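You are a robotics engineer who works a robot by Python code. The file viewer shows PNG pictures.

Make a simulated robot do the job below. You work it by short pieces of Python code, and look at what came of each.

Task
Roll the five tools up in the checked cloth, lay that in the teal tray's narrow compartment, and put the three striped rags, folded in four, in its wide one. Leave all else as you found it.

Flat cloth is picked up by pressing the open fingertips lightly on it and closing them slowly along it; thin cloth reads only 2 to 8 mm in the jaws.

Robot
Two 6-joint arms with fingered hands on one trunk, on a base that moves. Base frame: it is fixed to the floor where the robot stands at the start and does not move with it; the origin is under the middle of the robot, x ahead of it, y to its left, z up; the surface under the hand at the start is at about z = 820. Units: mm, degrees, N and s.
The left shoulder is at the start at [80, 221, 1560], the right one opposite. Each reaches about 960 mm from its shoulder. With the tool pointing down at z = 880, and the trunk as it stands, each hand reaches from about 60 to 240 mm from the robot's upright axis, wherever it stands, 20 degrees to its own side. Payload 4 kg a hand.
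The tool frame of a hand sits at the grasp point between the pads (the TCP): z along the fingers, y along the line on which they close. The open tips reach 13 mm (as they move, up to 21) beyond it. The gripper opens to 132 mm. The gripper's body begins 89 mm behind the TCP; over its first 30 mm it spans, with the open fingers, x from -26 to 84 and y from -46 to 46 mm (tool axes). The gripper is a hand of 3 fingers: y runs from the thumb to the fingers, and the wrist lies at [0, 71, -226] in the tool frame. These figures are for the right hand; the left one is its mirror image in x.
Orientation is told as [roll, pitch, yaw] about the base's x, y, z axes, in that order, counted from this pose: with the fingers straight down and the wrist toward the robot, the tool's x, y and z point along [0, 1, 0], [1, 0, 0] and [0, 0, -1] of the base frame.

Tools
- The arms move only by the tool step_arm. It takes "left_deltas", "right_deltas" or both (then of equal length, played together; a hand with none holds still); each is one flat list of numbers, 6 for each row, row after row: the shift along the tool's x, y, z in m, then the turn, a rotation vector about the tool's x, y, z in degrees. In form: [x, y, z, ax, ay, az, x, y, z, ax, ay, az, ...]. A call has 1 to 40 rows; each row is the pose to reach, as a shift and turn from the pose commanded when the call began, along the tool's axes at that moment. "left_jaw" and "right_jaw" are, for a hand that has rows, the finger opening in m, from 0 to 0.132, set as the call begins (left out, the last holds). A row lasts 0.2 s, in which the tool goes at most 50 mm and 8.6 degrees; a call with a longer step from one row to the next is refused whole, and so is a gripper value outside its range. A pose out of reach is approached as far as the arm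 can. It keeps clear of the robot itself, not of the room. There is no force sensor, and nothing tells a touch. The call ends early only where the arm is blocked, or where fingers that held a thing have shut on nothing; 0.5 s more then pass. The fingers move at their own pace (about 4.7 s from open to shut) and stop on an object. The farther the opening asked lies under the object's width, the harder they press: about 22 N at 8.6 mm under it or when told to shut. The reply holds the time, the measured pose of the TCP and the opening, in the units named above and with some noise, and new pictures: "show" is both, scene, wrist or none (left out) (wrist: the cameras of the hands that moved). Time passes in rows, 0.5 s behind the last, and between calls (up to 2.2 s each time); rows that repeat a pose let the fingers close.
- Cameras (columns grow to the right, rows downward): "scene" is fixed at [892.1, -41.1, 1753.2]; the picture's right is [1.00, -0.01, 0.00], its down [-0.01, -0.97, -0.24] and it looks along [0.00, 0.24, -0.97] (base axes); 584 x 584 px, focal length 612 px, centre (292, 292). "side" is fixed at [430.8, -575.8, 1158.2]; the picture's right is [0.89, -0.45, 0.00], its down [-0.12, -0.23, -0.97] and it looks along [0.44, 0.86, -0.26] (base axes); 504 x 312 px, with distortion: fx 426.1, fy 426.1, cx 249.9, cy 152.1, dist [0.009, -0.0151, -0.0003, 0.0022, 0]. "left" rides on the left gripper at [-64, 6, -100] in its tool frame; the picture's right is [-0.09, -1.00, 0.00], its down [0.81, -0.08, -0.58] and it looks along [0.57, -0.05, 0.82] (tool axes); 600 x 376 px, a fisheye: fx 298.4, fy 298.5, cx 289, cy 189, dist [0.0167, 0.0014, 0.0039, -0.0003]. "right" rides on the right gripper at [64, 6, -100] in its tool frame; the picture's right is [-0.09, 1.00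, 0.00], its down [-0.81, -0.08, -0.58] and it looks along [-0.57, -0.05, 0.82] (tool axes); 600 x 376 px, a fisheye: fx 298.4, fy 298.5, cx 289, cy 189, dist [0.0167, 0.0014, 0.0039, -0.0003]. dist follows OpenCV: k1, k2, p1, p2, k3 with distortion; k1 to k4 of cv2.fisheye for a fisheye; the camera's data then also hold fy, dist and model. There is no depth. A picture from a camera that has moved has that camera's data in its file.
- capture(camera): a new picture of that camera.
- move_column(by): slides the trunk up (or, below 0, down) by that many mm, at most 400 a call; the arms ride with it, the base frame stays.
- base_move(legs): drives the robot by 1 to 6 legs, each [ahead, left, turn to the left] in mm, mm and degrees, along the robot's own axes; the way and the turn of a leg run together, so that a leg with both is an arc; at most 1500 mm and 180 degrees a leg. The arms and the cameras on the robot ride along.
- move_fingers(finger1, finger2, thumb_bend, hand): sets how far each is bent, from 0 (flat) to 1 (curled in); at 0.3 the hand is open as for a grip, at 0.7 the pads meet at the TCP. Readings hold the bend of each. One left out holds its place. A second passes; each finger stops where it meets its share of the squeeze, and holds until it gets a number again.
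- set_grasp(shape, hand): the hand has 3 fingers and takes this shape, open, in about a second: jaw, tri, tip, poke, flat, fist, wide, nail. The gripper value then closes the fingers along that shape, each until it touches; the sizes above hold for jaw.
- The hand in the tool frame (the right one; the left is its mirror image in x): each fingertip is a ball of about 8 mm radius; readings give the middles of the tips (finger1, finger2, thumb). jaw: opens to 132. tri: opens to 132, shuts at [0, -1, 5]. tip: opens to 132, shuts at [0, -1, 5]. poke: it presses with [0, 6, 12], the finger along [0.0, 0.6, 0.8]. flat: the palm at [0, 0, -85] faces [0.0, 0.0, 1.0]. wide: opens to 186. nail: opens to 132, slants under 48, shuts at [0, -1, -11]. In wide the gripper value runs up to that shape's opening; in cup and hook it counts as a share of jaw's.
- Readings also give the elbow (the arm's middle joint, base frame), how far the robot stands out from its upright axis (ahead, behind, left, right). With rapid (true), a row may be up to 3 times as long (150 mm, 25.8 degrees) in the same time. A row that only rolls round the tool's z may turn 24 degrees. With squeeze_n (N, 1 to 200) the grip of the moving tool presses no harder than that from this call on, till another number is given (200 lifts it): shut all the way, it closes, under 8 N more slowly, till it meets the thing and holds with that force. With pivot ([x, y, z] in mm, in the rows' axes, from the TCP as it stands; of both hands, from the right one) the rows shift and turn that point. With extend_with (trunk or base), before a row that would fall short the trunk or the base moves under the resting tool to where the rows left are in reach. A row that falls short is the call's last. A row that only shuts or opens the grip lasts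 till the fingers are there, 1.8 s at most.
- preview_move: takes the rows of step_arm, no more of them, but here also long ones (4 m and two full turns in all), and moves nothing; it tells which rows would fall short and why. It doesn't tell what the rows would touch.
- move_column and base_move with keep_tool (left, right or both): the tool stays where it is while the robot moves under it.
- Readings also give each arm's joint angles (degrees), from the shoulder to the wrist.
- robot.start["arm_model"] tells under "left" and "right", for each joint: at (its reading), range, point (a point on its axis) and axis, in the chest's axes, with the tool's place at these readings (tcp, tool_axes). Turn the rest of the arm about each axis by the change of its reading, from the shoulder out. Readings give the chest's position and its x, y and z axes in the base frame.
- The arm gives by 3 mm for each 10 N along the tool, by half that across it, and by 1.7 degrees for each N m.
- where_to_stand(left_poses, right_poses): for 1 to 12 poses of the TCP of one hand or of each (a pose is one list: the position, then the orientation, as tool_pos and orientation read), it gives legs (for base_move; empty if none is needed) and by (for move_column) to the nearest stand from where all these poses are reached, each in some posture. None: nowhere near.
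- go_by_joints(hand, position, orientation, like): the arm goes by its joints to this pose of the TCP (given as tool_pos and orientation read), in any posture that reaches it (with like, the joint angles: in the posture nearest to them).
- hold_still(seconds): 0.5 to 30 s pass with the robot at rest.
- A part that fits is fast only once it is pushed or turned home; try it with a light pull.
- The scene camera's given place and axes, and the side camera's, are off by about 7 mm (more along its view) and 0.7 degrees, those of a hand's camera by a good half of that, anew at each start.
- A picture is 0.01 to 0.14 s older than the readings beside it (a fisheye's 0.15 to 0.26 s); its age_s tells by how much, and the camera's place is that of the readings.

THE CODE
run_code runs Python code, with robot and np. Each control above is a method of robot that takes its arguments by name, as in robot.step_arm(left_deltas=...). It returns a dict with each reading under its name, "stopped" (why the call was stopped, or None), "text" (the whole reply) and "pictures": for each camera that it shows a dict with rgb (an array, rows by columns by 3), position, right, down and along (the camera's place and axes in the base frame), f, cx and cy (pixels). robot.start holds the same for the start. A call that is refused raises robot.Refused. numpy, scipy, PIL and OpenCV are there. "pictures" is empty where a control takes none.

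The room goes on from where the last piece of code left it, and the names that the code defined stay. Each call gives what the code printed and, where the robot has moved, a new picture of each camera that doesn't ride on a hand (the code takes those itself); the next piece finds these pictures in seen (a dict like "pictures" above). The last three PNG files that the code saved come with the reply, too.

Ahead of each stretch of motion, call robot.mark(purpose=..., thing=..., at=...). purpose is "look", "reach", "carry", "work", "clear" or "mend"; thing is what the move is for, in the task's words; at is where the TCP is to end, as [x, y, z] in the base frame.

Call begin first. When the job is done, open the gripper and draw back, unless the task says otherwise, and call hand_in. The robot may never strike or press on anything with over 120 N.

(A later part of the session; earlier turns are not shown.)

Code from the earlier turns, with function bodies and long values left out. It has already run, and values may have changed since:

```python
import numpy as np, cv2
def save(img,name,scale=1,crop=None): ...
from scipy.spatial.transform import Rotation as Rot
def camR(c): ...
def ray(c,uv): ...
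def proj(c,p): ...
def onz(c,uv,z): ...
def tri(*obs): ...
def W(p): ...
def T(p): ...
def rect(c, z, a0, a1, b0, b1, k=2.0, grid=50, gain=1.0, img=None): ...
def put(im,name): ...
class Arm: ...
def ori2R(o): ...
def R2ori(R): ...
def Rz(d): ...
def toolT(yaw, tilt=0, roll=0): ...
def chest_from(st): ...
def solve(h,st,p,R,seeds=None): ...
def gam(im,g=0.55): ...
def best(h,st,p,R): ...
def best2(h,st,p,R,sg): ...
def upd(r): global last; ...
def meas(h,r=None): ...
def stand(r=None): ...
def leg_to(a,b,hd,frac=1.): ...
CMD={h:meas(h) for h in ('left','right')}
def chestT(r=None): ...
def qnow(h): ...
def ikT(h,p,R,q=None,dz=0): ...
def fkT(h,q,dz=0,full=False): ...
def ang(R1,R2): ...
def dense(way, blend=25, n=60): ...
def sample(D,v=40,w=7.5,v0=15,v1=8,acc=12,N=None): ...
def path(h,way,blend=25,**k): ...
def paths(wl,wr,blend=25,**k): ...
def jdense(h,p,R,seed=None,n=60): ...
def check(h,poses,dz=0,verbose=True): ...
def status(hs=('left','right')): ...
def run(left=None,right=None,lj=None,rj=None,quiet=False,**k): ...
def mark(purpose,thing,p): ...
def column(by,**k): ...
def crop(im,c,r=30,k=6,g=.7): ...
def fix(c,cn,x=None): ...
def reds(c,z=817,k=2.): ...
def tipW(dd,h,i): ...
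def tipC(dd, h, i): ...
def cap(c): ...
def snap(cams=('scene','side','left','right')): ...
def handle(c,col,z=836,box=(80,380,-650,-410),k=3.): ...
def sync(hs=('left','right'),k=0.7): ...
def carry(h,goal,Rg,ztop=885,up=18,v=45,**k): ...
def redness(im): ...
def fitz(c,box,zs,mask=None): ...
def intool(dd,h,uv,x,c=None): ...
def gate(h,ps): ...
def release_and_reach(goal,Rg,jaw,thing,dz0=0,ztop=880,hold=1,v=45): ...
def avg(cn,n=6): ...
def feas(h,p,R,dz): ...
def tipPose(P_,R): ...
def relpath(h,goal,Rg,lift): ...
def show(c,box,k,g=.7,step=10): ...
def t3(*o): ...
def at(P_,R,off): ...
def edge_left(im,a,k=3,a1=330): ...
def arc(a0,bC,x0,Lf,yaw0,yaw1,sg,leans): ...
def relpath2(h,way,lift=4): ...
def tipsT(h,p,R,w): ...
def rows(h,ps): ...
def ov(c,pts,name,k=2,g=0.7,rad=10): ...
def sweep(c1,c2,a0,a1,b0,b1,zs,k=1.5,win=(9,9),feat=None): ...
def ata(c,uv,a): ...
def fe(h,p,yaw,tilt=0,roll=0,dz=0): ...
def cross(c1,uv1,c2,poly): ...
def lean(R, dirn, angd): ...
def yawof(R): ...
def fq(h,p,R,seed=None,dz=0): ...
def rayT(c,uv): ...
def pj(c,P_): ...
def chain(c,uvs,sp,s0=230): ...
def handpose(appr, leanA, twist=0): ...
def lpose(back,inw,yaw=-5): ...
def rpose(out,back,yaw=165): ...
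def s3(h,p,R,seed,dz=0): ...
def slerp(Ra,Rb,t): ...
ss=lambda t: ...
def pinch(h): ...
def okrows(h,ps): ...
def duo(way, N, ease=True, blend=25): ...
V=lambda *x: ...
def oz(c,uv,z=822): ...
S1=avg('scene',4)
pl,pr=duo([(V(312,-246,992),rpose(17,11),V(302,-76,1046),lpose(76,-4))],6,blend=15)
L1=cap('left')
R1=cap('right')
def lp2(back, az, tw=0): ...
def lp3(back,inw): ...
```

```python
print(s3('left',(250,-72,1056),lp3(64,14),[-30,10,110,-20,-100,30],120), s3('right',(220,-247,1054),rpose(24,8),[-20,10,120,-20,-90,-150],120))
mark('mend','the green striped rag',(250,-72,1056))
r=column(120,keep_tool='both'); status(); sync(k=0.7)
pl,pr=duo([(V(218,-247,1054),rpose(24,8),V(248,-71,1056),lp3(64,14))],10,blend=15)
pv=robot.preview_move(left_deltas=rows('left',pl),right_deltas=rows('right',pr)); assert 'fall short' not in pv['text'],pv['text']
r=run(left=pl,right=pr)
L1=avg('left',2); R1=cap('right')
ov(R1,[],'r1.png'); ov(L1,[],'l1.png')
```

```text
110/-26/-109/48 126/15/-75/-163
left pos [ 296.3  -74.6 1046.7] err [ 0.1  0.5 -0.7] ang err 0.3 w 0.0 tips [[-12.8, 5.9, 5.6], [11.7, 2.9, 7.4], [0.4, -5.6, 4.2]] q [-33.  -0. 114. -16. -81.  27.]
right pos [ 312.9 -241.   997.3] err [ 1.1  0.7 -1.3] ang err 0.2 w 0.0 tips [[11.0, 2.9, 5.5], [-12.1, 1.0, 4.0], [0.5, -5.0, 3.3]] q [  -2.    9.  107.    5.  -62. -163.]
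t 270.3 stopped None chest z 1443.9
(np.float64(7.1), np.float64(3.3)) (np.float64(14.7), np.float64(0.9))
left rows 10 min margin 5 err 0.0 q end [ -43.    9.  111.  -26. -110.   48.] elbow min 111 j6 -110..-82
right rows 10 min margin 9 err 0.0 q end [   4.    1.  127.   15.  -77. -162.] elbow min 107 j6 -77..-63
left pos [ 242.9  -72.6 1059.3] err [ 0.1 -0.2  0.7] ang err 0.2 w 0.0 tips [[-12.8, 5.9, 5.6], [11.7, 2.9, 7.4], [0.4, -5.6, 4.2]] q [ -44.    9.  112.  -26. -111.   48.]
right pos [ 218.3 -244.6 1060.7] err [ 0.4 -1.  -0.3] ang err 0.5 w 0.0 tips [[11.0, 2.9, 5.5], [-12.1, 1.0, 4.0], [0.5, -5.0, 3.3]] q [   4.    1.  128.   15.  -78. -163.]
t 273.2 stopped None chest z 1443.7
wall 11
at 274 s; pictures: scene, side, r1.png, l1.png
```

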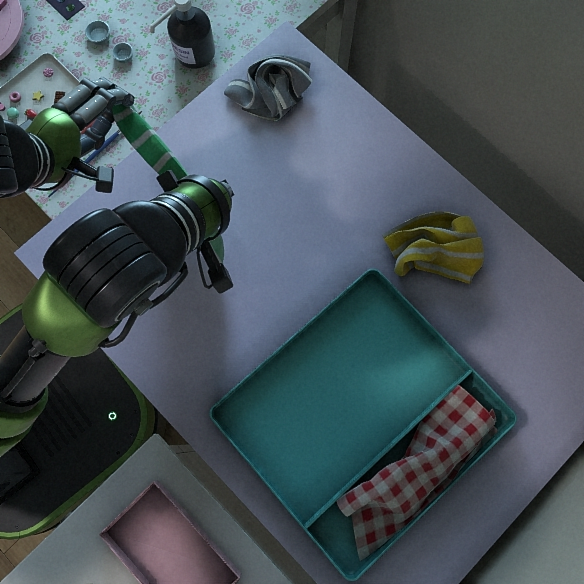

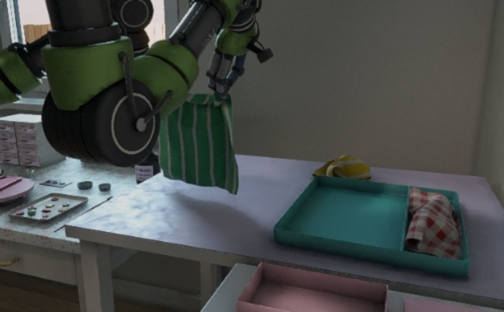

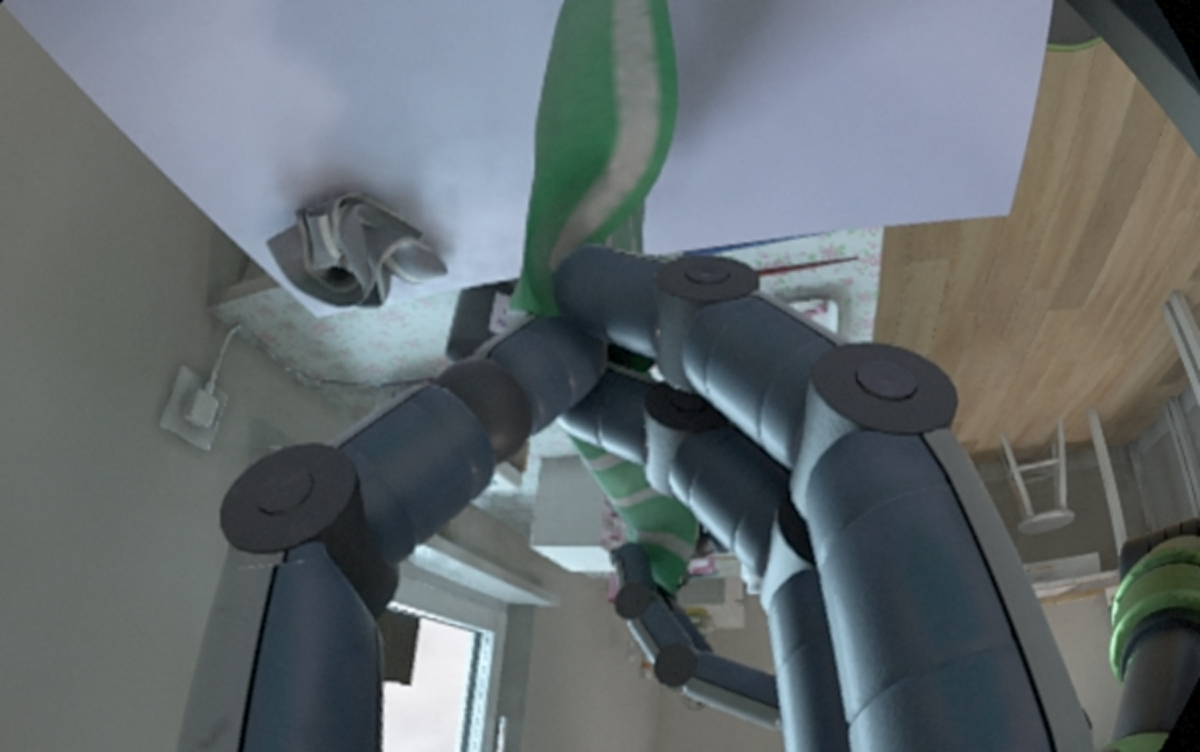

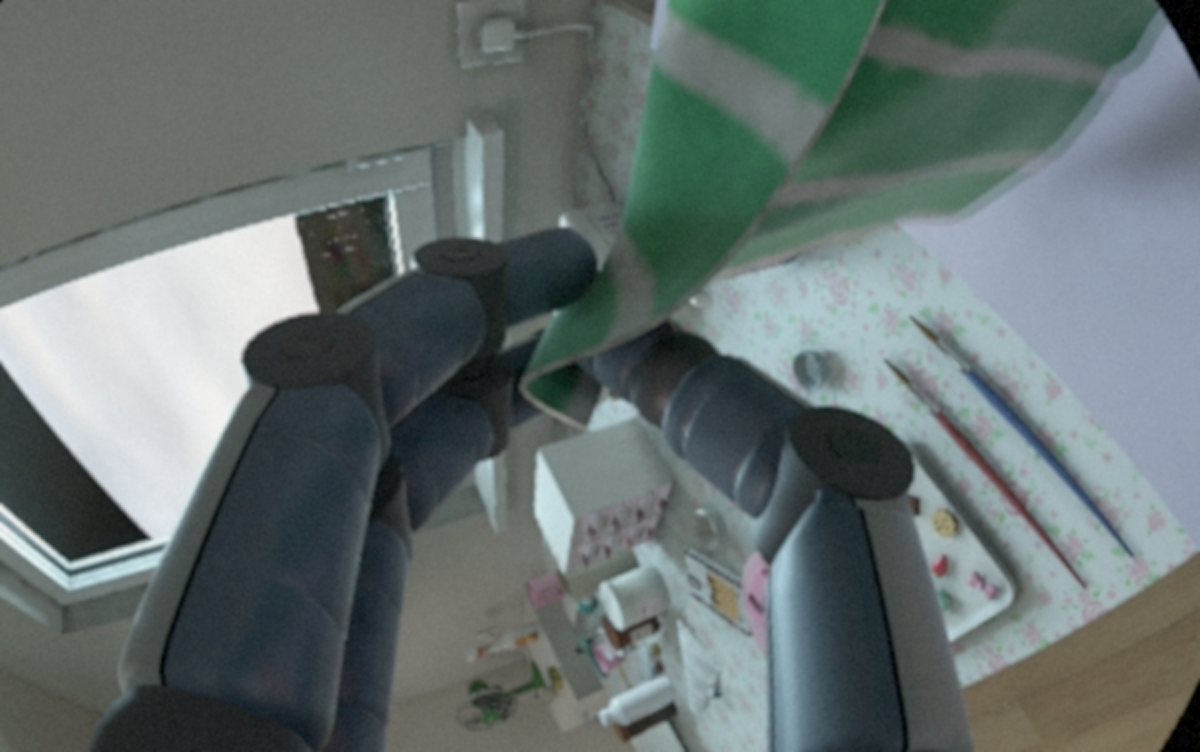

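```python
S2=avg('side',3); put(show(S2,(150,85,250,205),8,0.7,5),'g3.png')
print('C',t3((S2,(162,175)),(L1,(483,106))))
for u,a in (((162,175),255),((185,182),245),((214,187),228),((235,194),205)): print(u,ata(S2,u,a))
```

```text
C (array([280.9, -49.5, 841.7]), [3.9, 3.9])
(162, 175) [255. -70. 851.]
(185, 182) [ 245. -136.  844.]
(214, 187) [ 228. -218.  847.]
(235, 194) [ 205. -277.  845.]
at 274 s; pictures: g3.png
```

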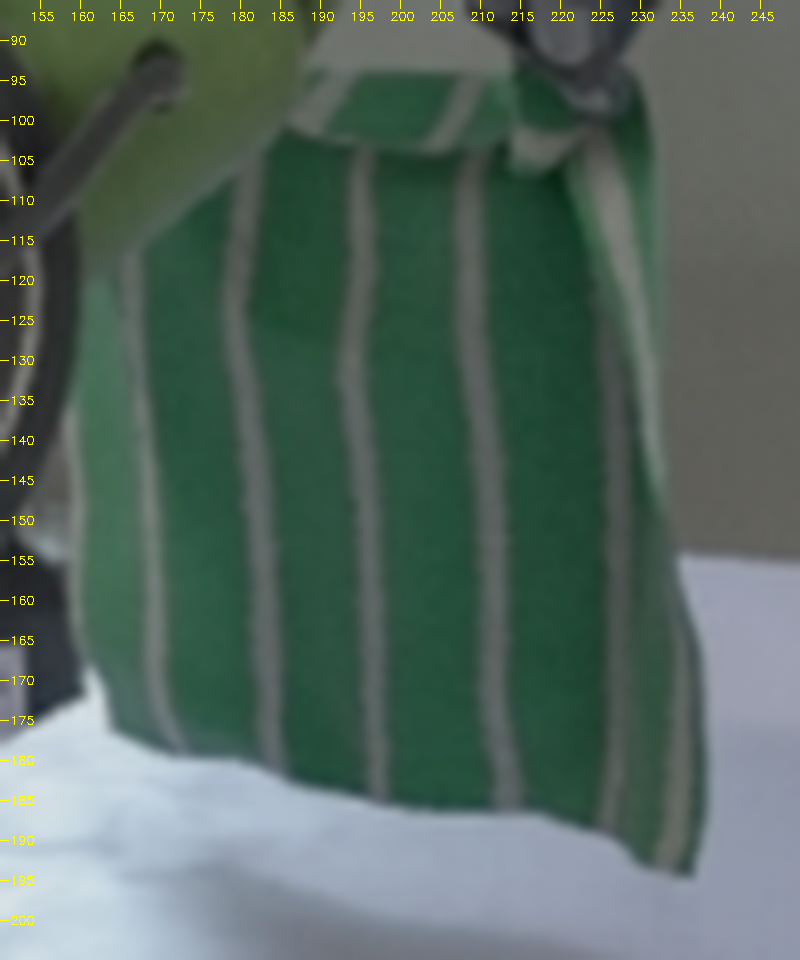

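```python
pl,pr=duo([(V(248,-247,1020),rpose(22,8),V(272,-72,1050),lp3(64,14)),(V(300,-247,975),rpose(18,6),V(312,-72,1005),lp3(60,14)),(V(342,-247,938),rpose(14,4),V(346,-70,942),lp3(53,12))],7,blend=20)
mark('work','the green striped rag',pl[-1][0])
r=run(left=pl,right=pr)
L1=avg('left',2); R1=cap('right'); S2=avg('side',2)
put(np.hstack([rect(L1,823,190,380,-200,-20,4,20,1.3),rect(R1,823,190,380,-300,-80,4,20,1.3)]),'s1.png')
put(show(S2,(140,120,280,215),7,0.7,10),'g3.png'); ov(L1,[],'l1.png')
```

```text
(np.float64(32.1), np.float64(3.0)) (np.float64(34.6), np.float64(2.4))
left rows 7 min margin 5 err 0.0 q end [-31.  19.  82. -15. -97.  43.] elbow min 82 j6 -110..-97
right rows 7 min margin 9 err 0.0 q end [  -3.   16.   90.    2.  -61. -162.] elbow min 90 j6 -75..-61
left pos [340.7 -70.6 946.1] err [-0.6  0.6  0.6] ang err 0.1 w 0.0 tips [[-12.8, 5.9, 5.6], [11.7, 2.9, 7.4], [0.4, -5.6, 4.2]] q [-32.  19.  84. -15. -98.  43.]
right pos [ 342.6 -243.1  944.1] err [-0.1 -0.6 -0.2] ang err 0.3 w 0.0 tips [[11.0, 2.9, 5.5], [-12.1, 1.0, 4.0], [-0.2, -5.1, 4.7]] q [  -3.   16.   92.    2.  -61. -162.]
t 276.0 stopped None chest z 1443.7
wall 9
at 276 s; pictures: scene, side, s1.png, g3.png, l1.png
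```

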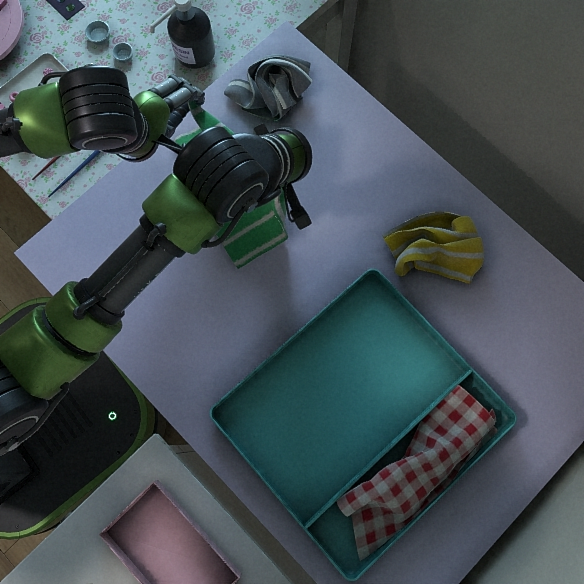

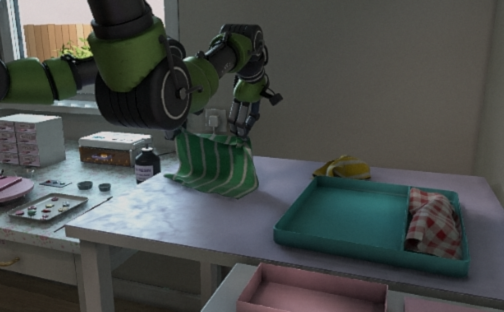

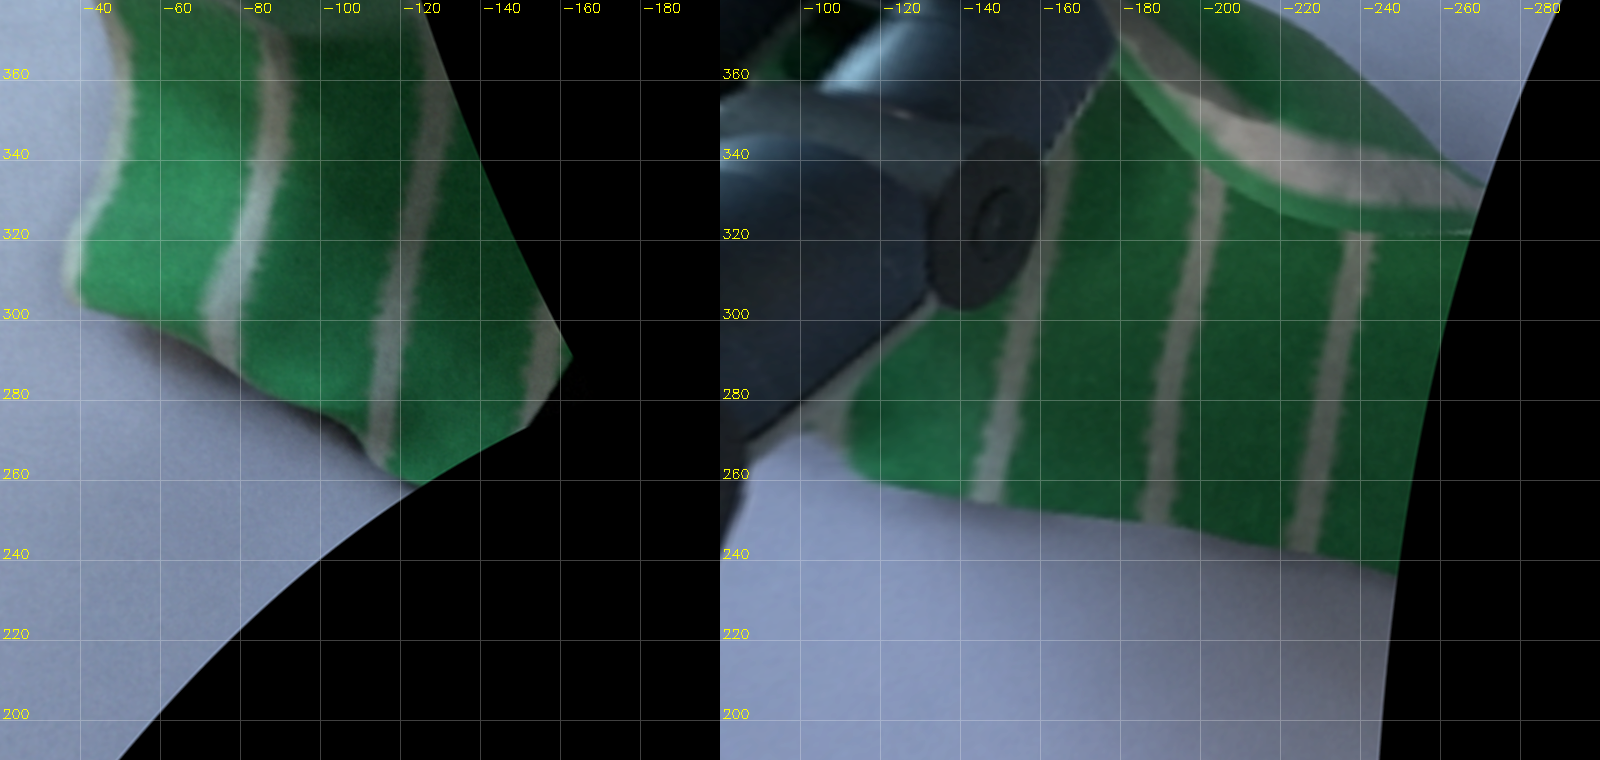

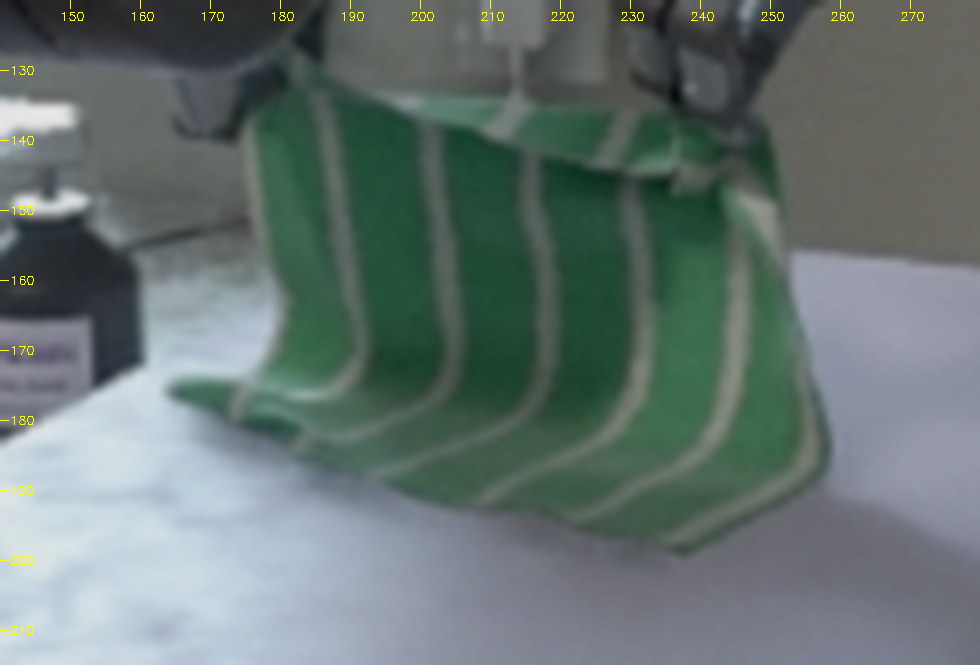

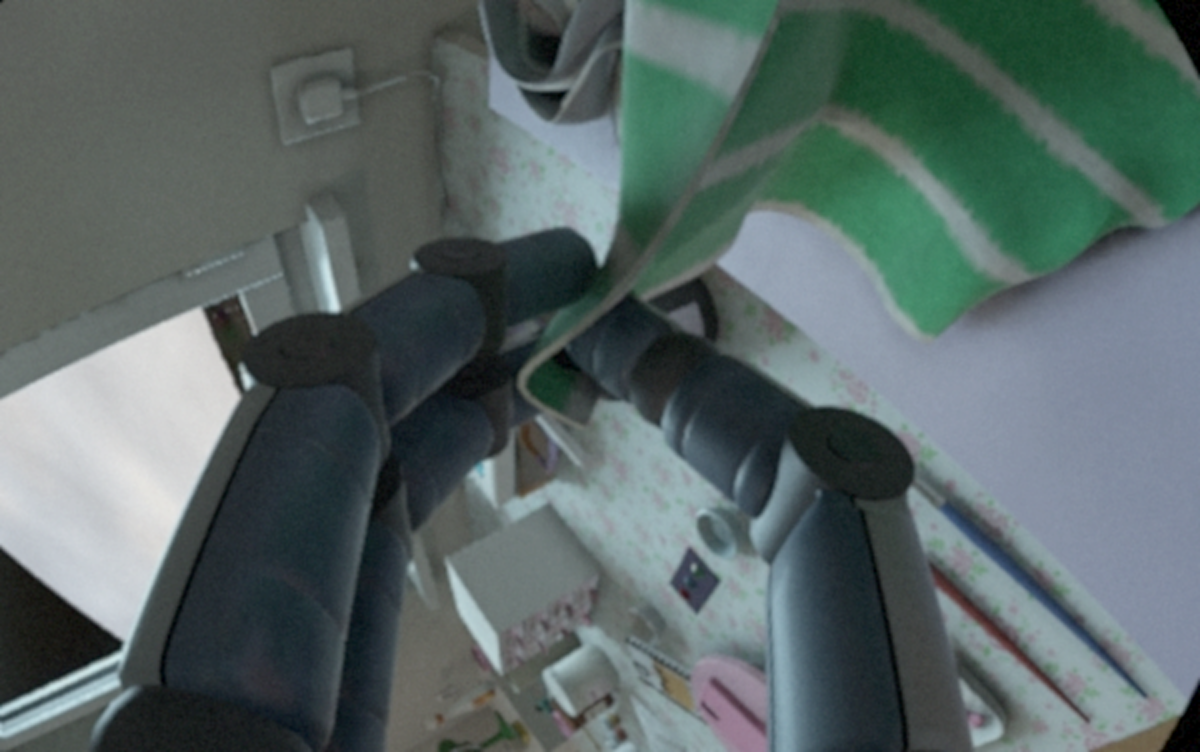

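```python
print([ (b_,s3('left',(293,-59,845),lpose(b_,0,-6),[-30,10,90,-10,-100,30])) for b_ in (25,32,40)], oz(S2,(237,198.5)))
pl,pr=duo([(V(305,-240,915),rpose(9,2),V(325,-65,918),lpose(48,8,-4)),(V(262,-233,868),rpose(4,0,166),V(297,-60,872),lpose(38,2,-6))],9,blend=30)
mark('work','the green striped rag',pl[-1][0])
pv=robot.preview_move(left_deltas=rows('left',pl),right_deltas=rows('right',pr)); assert 'fall short' not in pv['text'],pv['text']
r=run(left=pl,right=pr)
L1=avg('left',2); R1=cap('right'); S2=avg('side',2)
put(show(S2,(140,120,280,215),7,0.7,10),'g3.png'); ov(L1,[],'l1.png'); ov(R1,[],'r1.png')
```

```text
[(25, '70/6/-105/22'), (32, '76/3/-100/23'), (40, '80/0/-93/24')] [ 238.9 -268.3  822. ]
(np.float64(13.1), np.float64(3.2)) (np.float64(15.6), np.float64(1.7))
left rows 9 min margin 15 err 0.0 q end [ -26.   14.   84.   -0. -100.   26.] elbow min 83 j6 -100..-97
right rows 9 min margin 10 err 0.0 q end [ -10.    7.   93.  -10.  -61. -158.] elbow min 91 j6 -63..-61
left pos [292.3 -59.  877.4] err [-1.   0.9  0.7] ang err 0.2 w 0.0 tips [[-12.8, 5.9, 5.6], [12.8, 4.3, 7.2], [0.4, -5.6, 4.2]] q [ -26.   13.   85.   -0. -101.   26.]
right pos [ 262.8 -227.6  874. ] err [-0.6 -0.   0.6] ang err 0.3 w 0.0 tips [[11.0, 2.9, 5.5], [-11.7, -0.1, 3.8], [-0.2, -5.1, 4.7]] q [ -10.    6.   94.  -10.  -62. -158.]
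t 278.4 stopped None chest z 1443.8
wall 9
at 278 s; pictures: scene, side, g3.png, l1.png, r1.png
```

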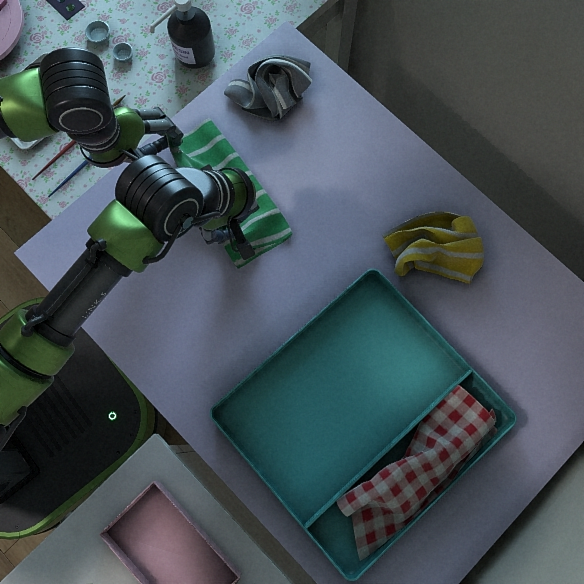

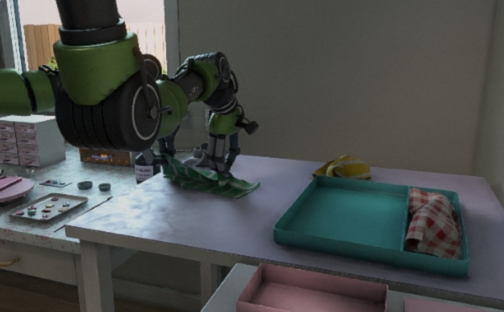

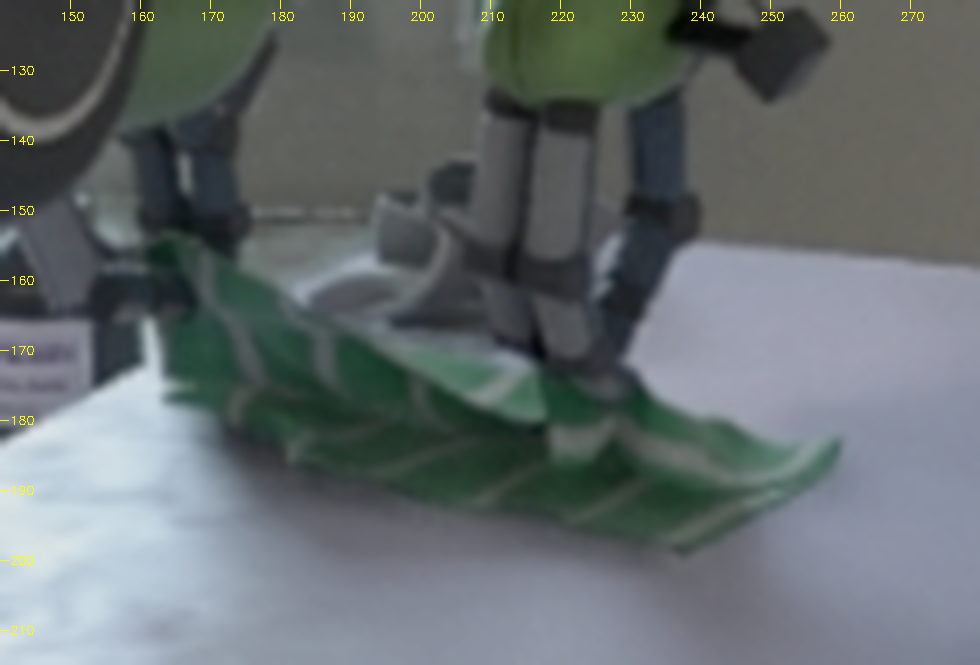

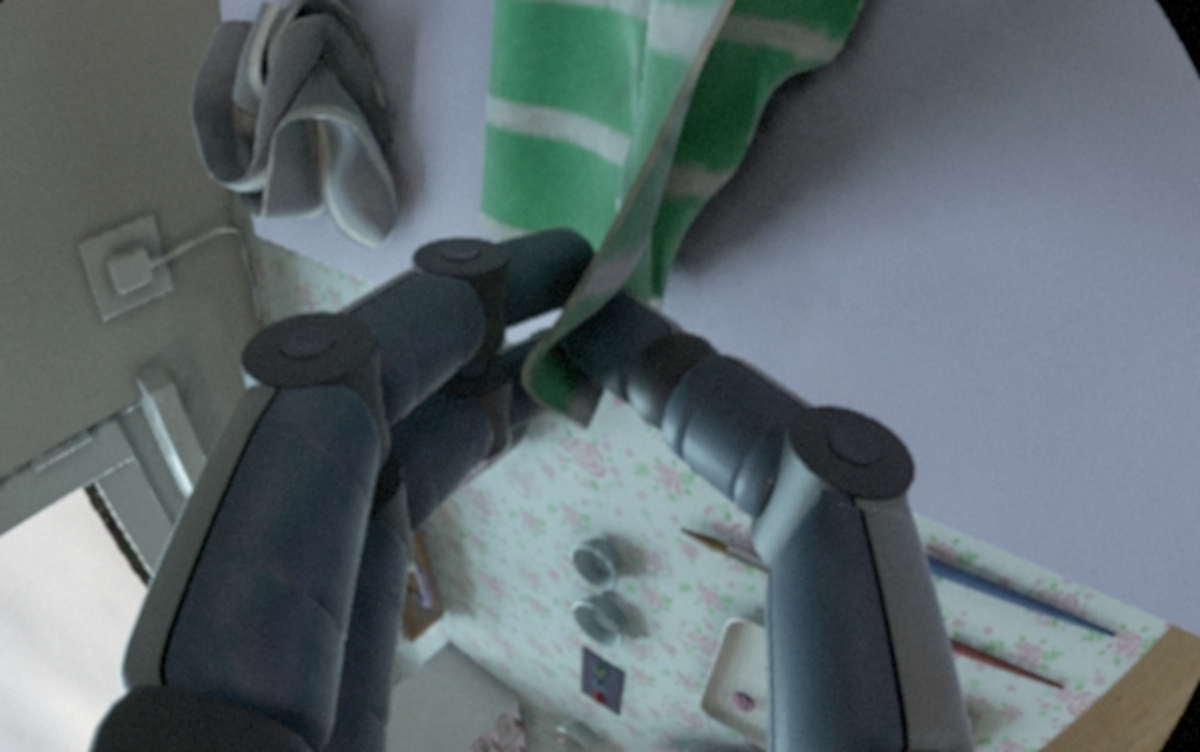

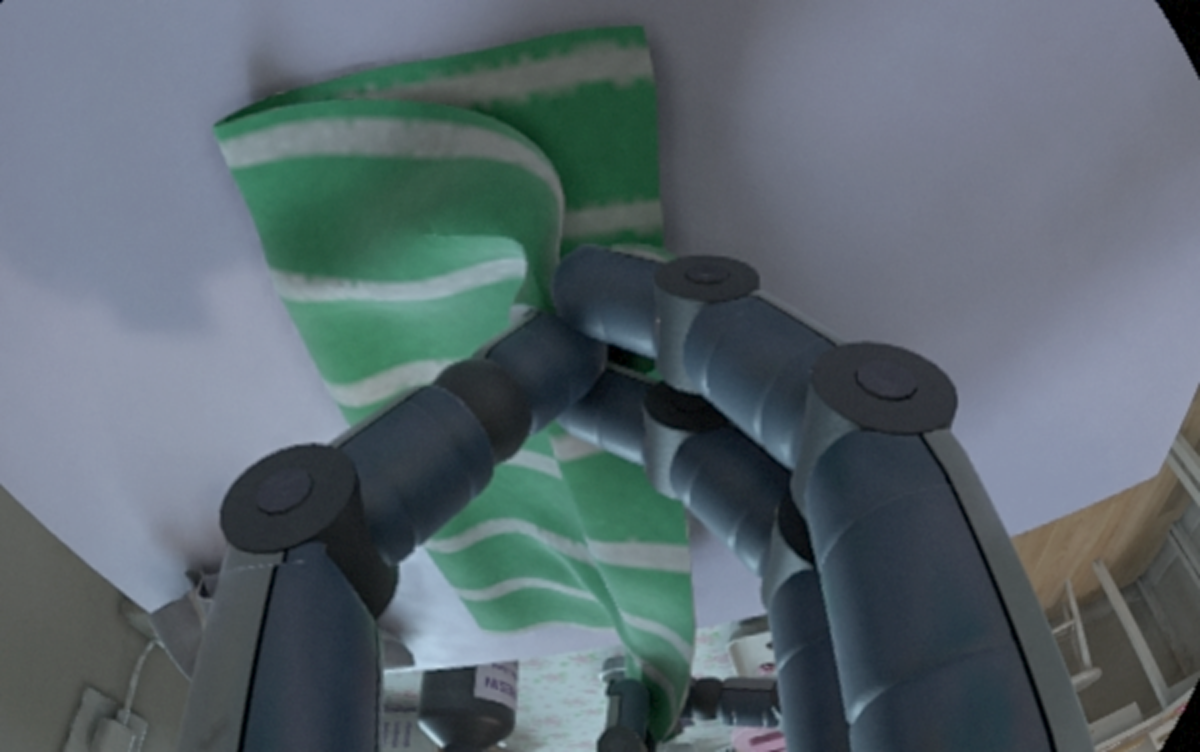

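```python
print('fold R',oz(R1,(108,63),828),oz(R1,(175,208),828),'fold L',oz(L1,(241,108),828),'B',oz(R1,(322,14)))
pl,pr=duo([(V(254,-233,852),rpose(0,0,167),V(290,-59,858),lpose(33,0,-7)),(V(252,-234,836),rpose(0,0,167),V(289,-59,846),lpose(30,0,-7))],6,blend=8)
mark('work','the green striped rag',pl[-1][0])
r=run(left=pl,right=pr)
L1=avg('left',2); R1=cap('right'); S2=avg('side',2)
put(show(S2,(140,120,280,215),7,0.7,10),'g3.png'); ov(L1,[],'l1.png'); ov(R1,[],'r1.png')
```

```text
fold R [ 332.8 -290.2  828. ] [ 348.8 -196.5  828. ] fold L [369.4 -55.7 828. ] B [ 232.1 -269.9  822. ]
(np.float64(6.4), np.float64(2.3)) (np.float64(7.3), np.float64(1.4))
left rows 6 min margin 12 err 0.0 q end [ -23.   17.   77.    4. -103.   22.] elbow min 77 j6 -103..-101
right rows 6 min margin 14 err 0.0 q end [ -11.    6.   89.  -15.  -57. -157.] elbow min 89 j6 -61..-57
left pos [286.1 -58.  851.9] err [0.  0.7 0.7] ang err 0.1 w 0.0 tips [[-12.8, 5.9, 5.6], [12.8, 4.3, 7.2], [0.4, -5.6, 4.2]] q [ -24.   16.   78.    4. -104.   22.]
right pos [ 253.4 -228.8  841.6] err [ 0.1 -0.6  0.6] ang err 0.3 w 0.0 tips [[11.0, 2.9, 5.5], [-11.7, -0.1, 3.8], [-0.2, -5.1, 4.7]] q [ -11.    6.   90.  -14.  -58. -158.]
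t 280.1 stopped None chest z 1443.7
wall 8
at 280 s; pictures: scene, side, g3.png, l1.png, r1.png
```

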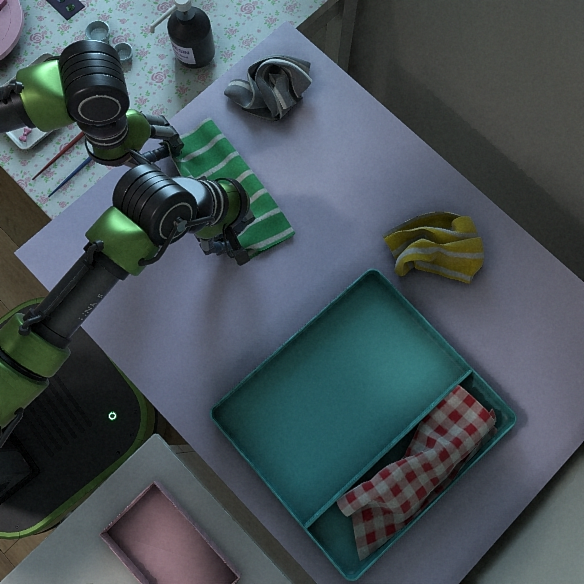

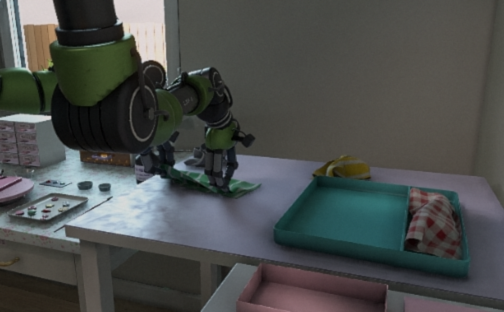

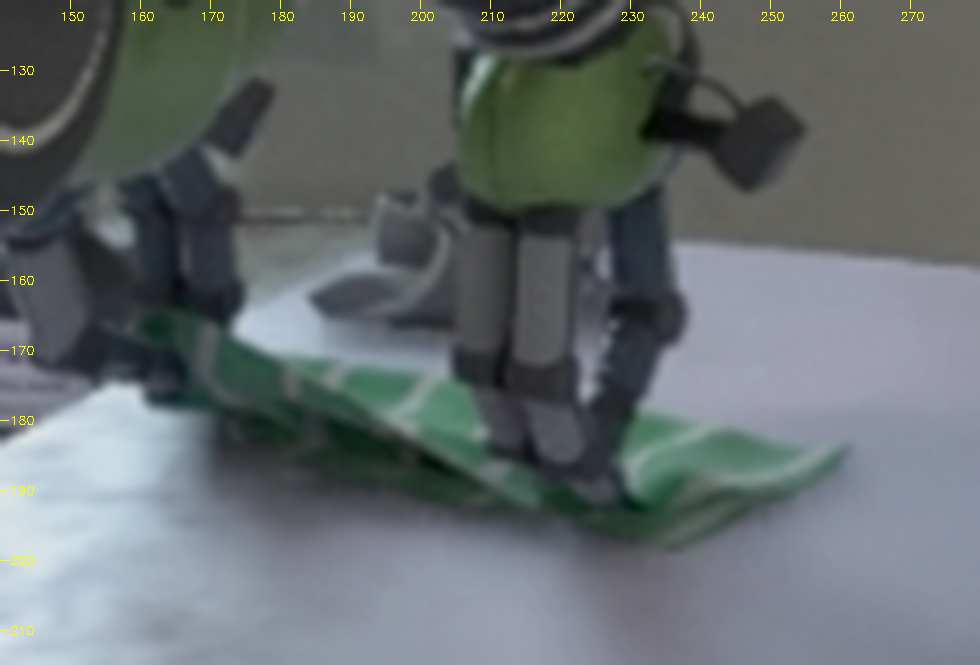

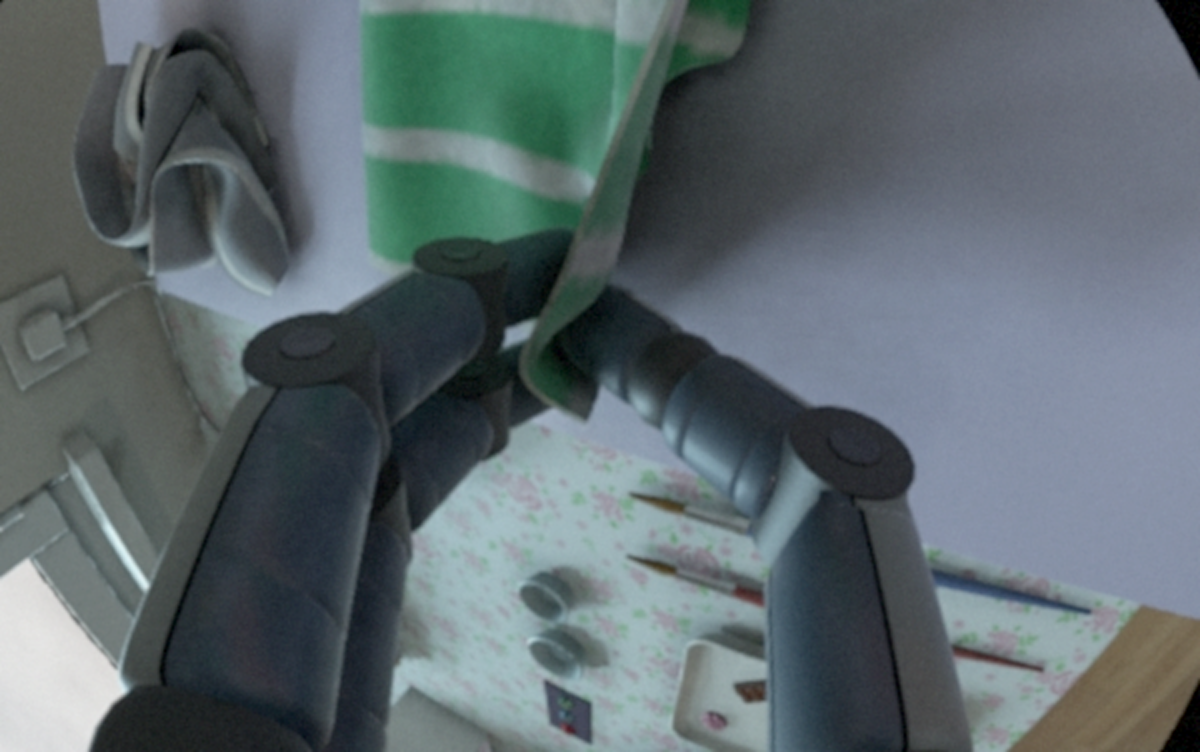

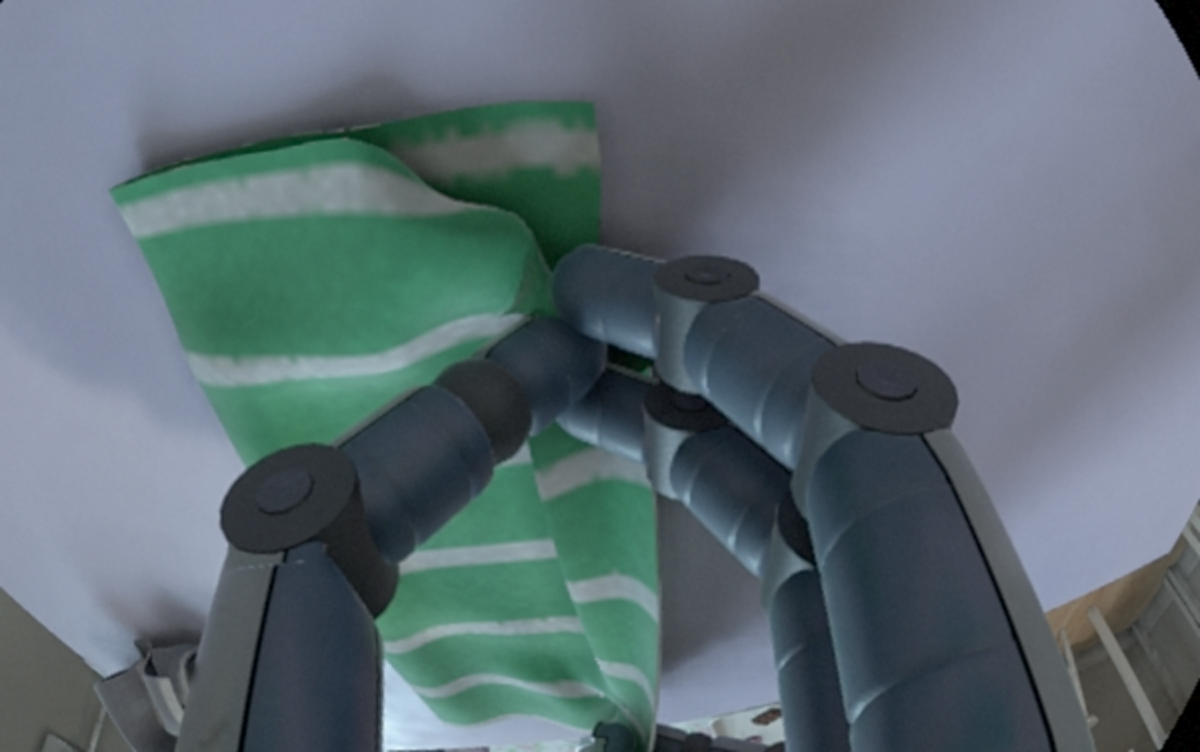

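```python
pR,RR=CMD['right']; pL,RLL=CMD['left']
mark('clear','the green striped rag',pR+[-5,0,60])
pr=[(pR+[-2*i,-1.2*i,-0.3*i],RR) for i in range(1,6)]
pl=[(pL+[-1.0*i,0,0.3*i],RLL) for i in range(1,6)]
pr+=path_from(pr[-1],[(pR+[-10,-6,25],RR),(pR+[0,5,62],toolT(150))],v=16) if False else sample(dense([pr[-1],(pR+[-10,-6,25],RR),(pR+[0,5,62],toolT(150))],10),v=18,v0=5,v1=10,acc=5)
pl+=sample(dense([pl[-1],(pL+[-26,3,14],RLL),(pL+[-45,25,60],lpose(40,-5,-4))],10),v=18,v0=5,v1=10,acc=5)
gate('left',pl); gate('right',pr)
r=run(left=pl,right=pr,lj=28,rj=26)
L1=avg('left',2); R1=avg('right',2); S2=avg('side',2)
put(show(S2,(140,120,280,215),7,0.7,10),'g3.png'); ov(L1,[],'l1.png'); ov(R1,[],'r1.png')
```

```text
left rows 12 min margin 8 err 0.0 q end [ -23.    3.  103.    4. -104.   22.] elbow min 77 j6 -107..-103
right rows 11 min margin 14 err 0.0 q end [ -15.    8.   96.  -25.  -73. -140.] elbow min 89 j6 -73..-57
left pos [240.6 -33.  911.9] err [-0.4  0.6  0.7] ang err 0.4 w 28.9 tips [[-12.1, 22.2, 4.1], [11.7, 22.3, 5.2], [0.4, -23.6, 4.2]] q [ -24.    3.  104.    3. -105.   22.]
right pos [ 253.3 -223.1  903. ] err [-0.  0. -0.] ang err 0.1 w 25.7 tips [[12.2, 20.9, 6.3], [-12.4, 20.6, 5.7], [0.2, -22.2, 3.6]] q [ -14.    8.   97.  -25.  -74. -140.]
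t 283.1 stopped None chest z 1443.7
wall 9
at 283 s; pictures: scene, side, g3.png, l1.png, r1.png
```

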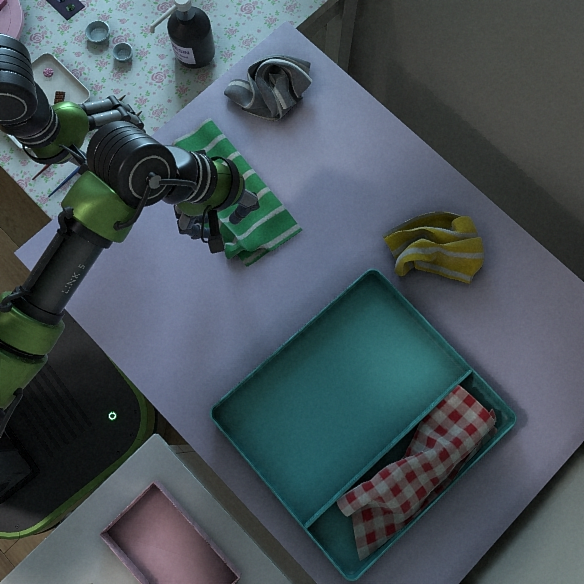

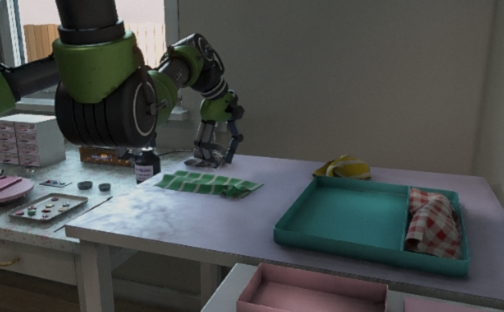

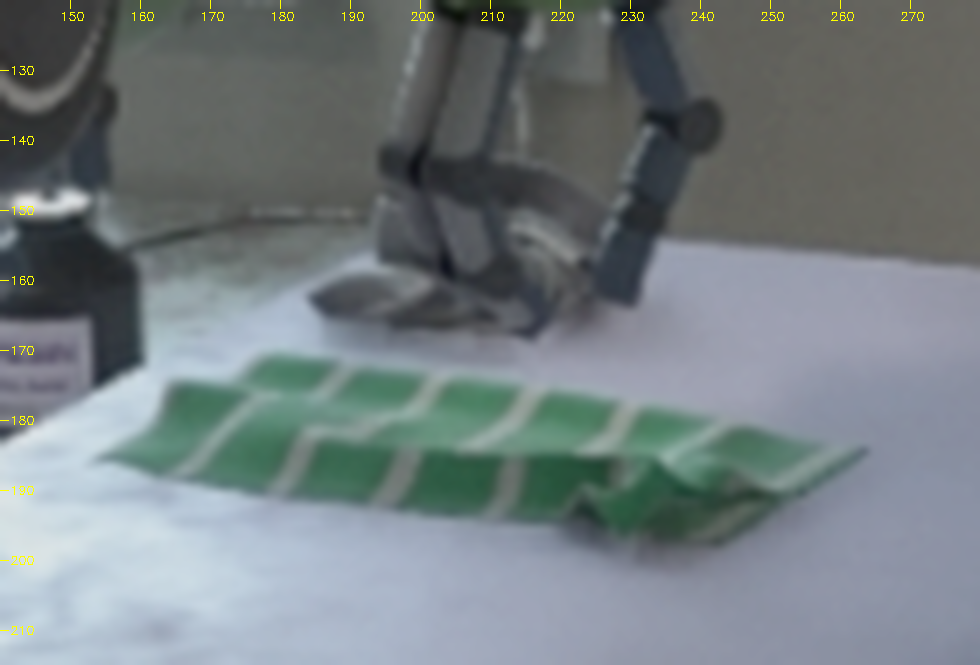

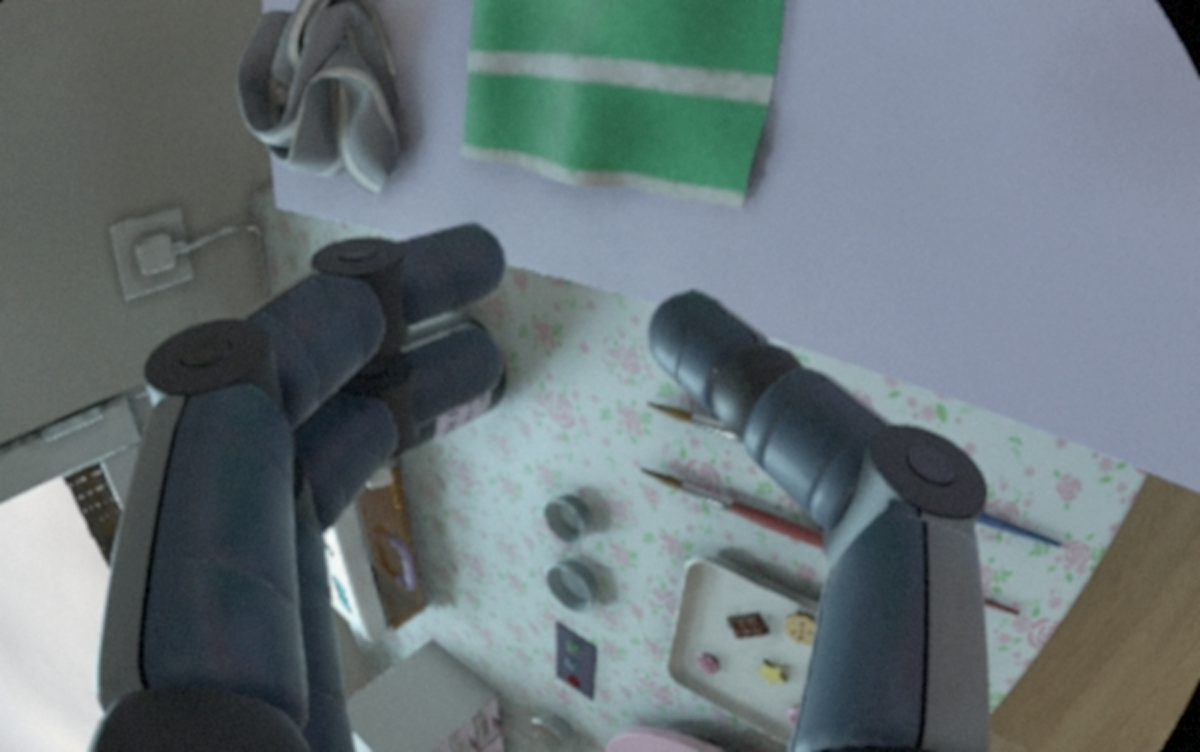

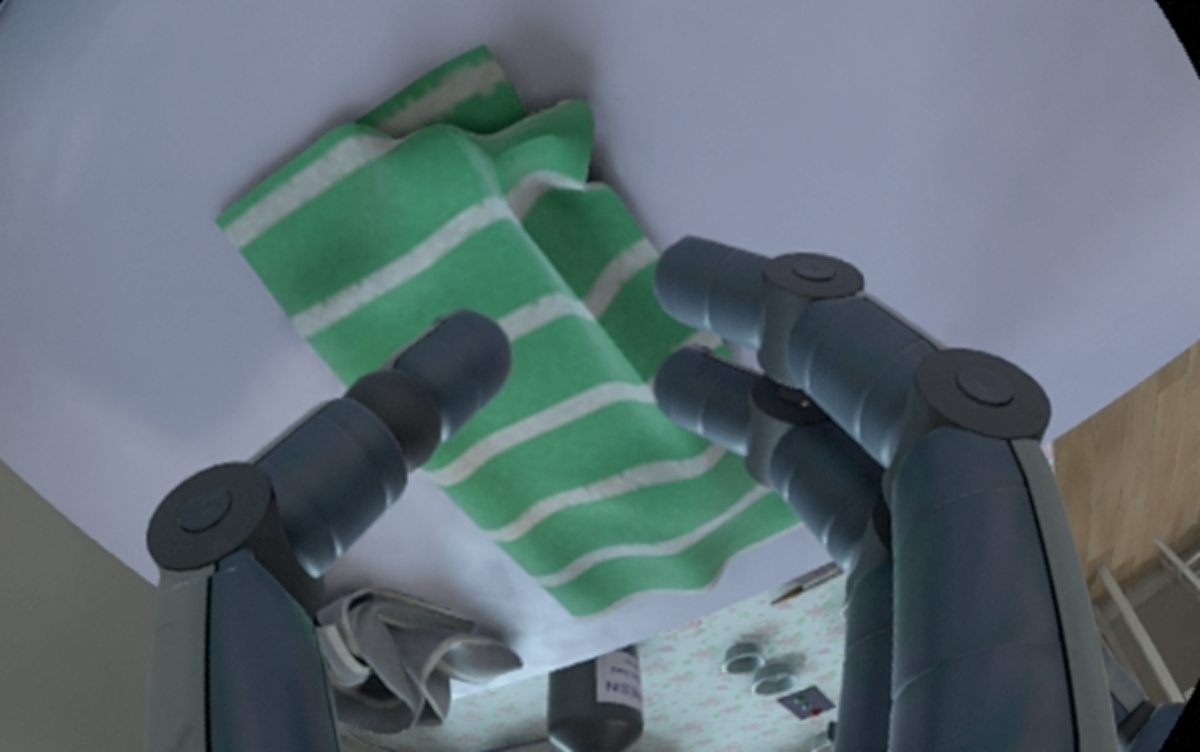

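```python
R1=avg('right',4); L1=avg('left',3); S1=avg('scene',4)
put(np.hstack([rect(R1,826,200,400,-320,-20,3.5,20,1.3)]),'s1.png')
put(np.hstack([rect(S1,826,200,400,-320,-20,2.6,20,1.3),rect(L1,826,200,400,-170,-20,2.6,20,1.3)]),'s2.png')
put(show(R1,(160,10,350,140),6,0.6,10),'r1.png')
```

```text
at 283 s; pictures: s1.png, s2.png, r1.png
```

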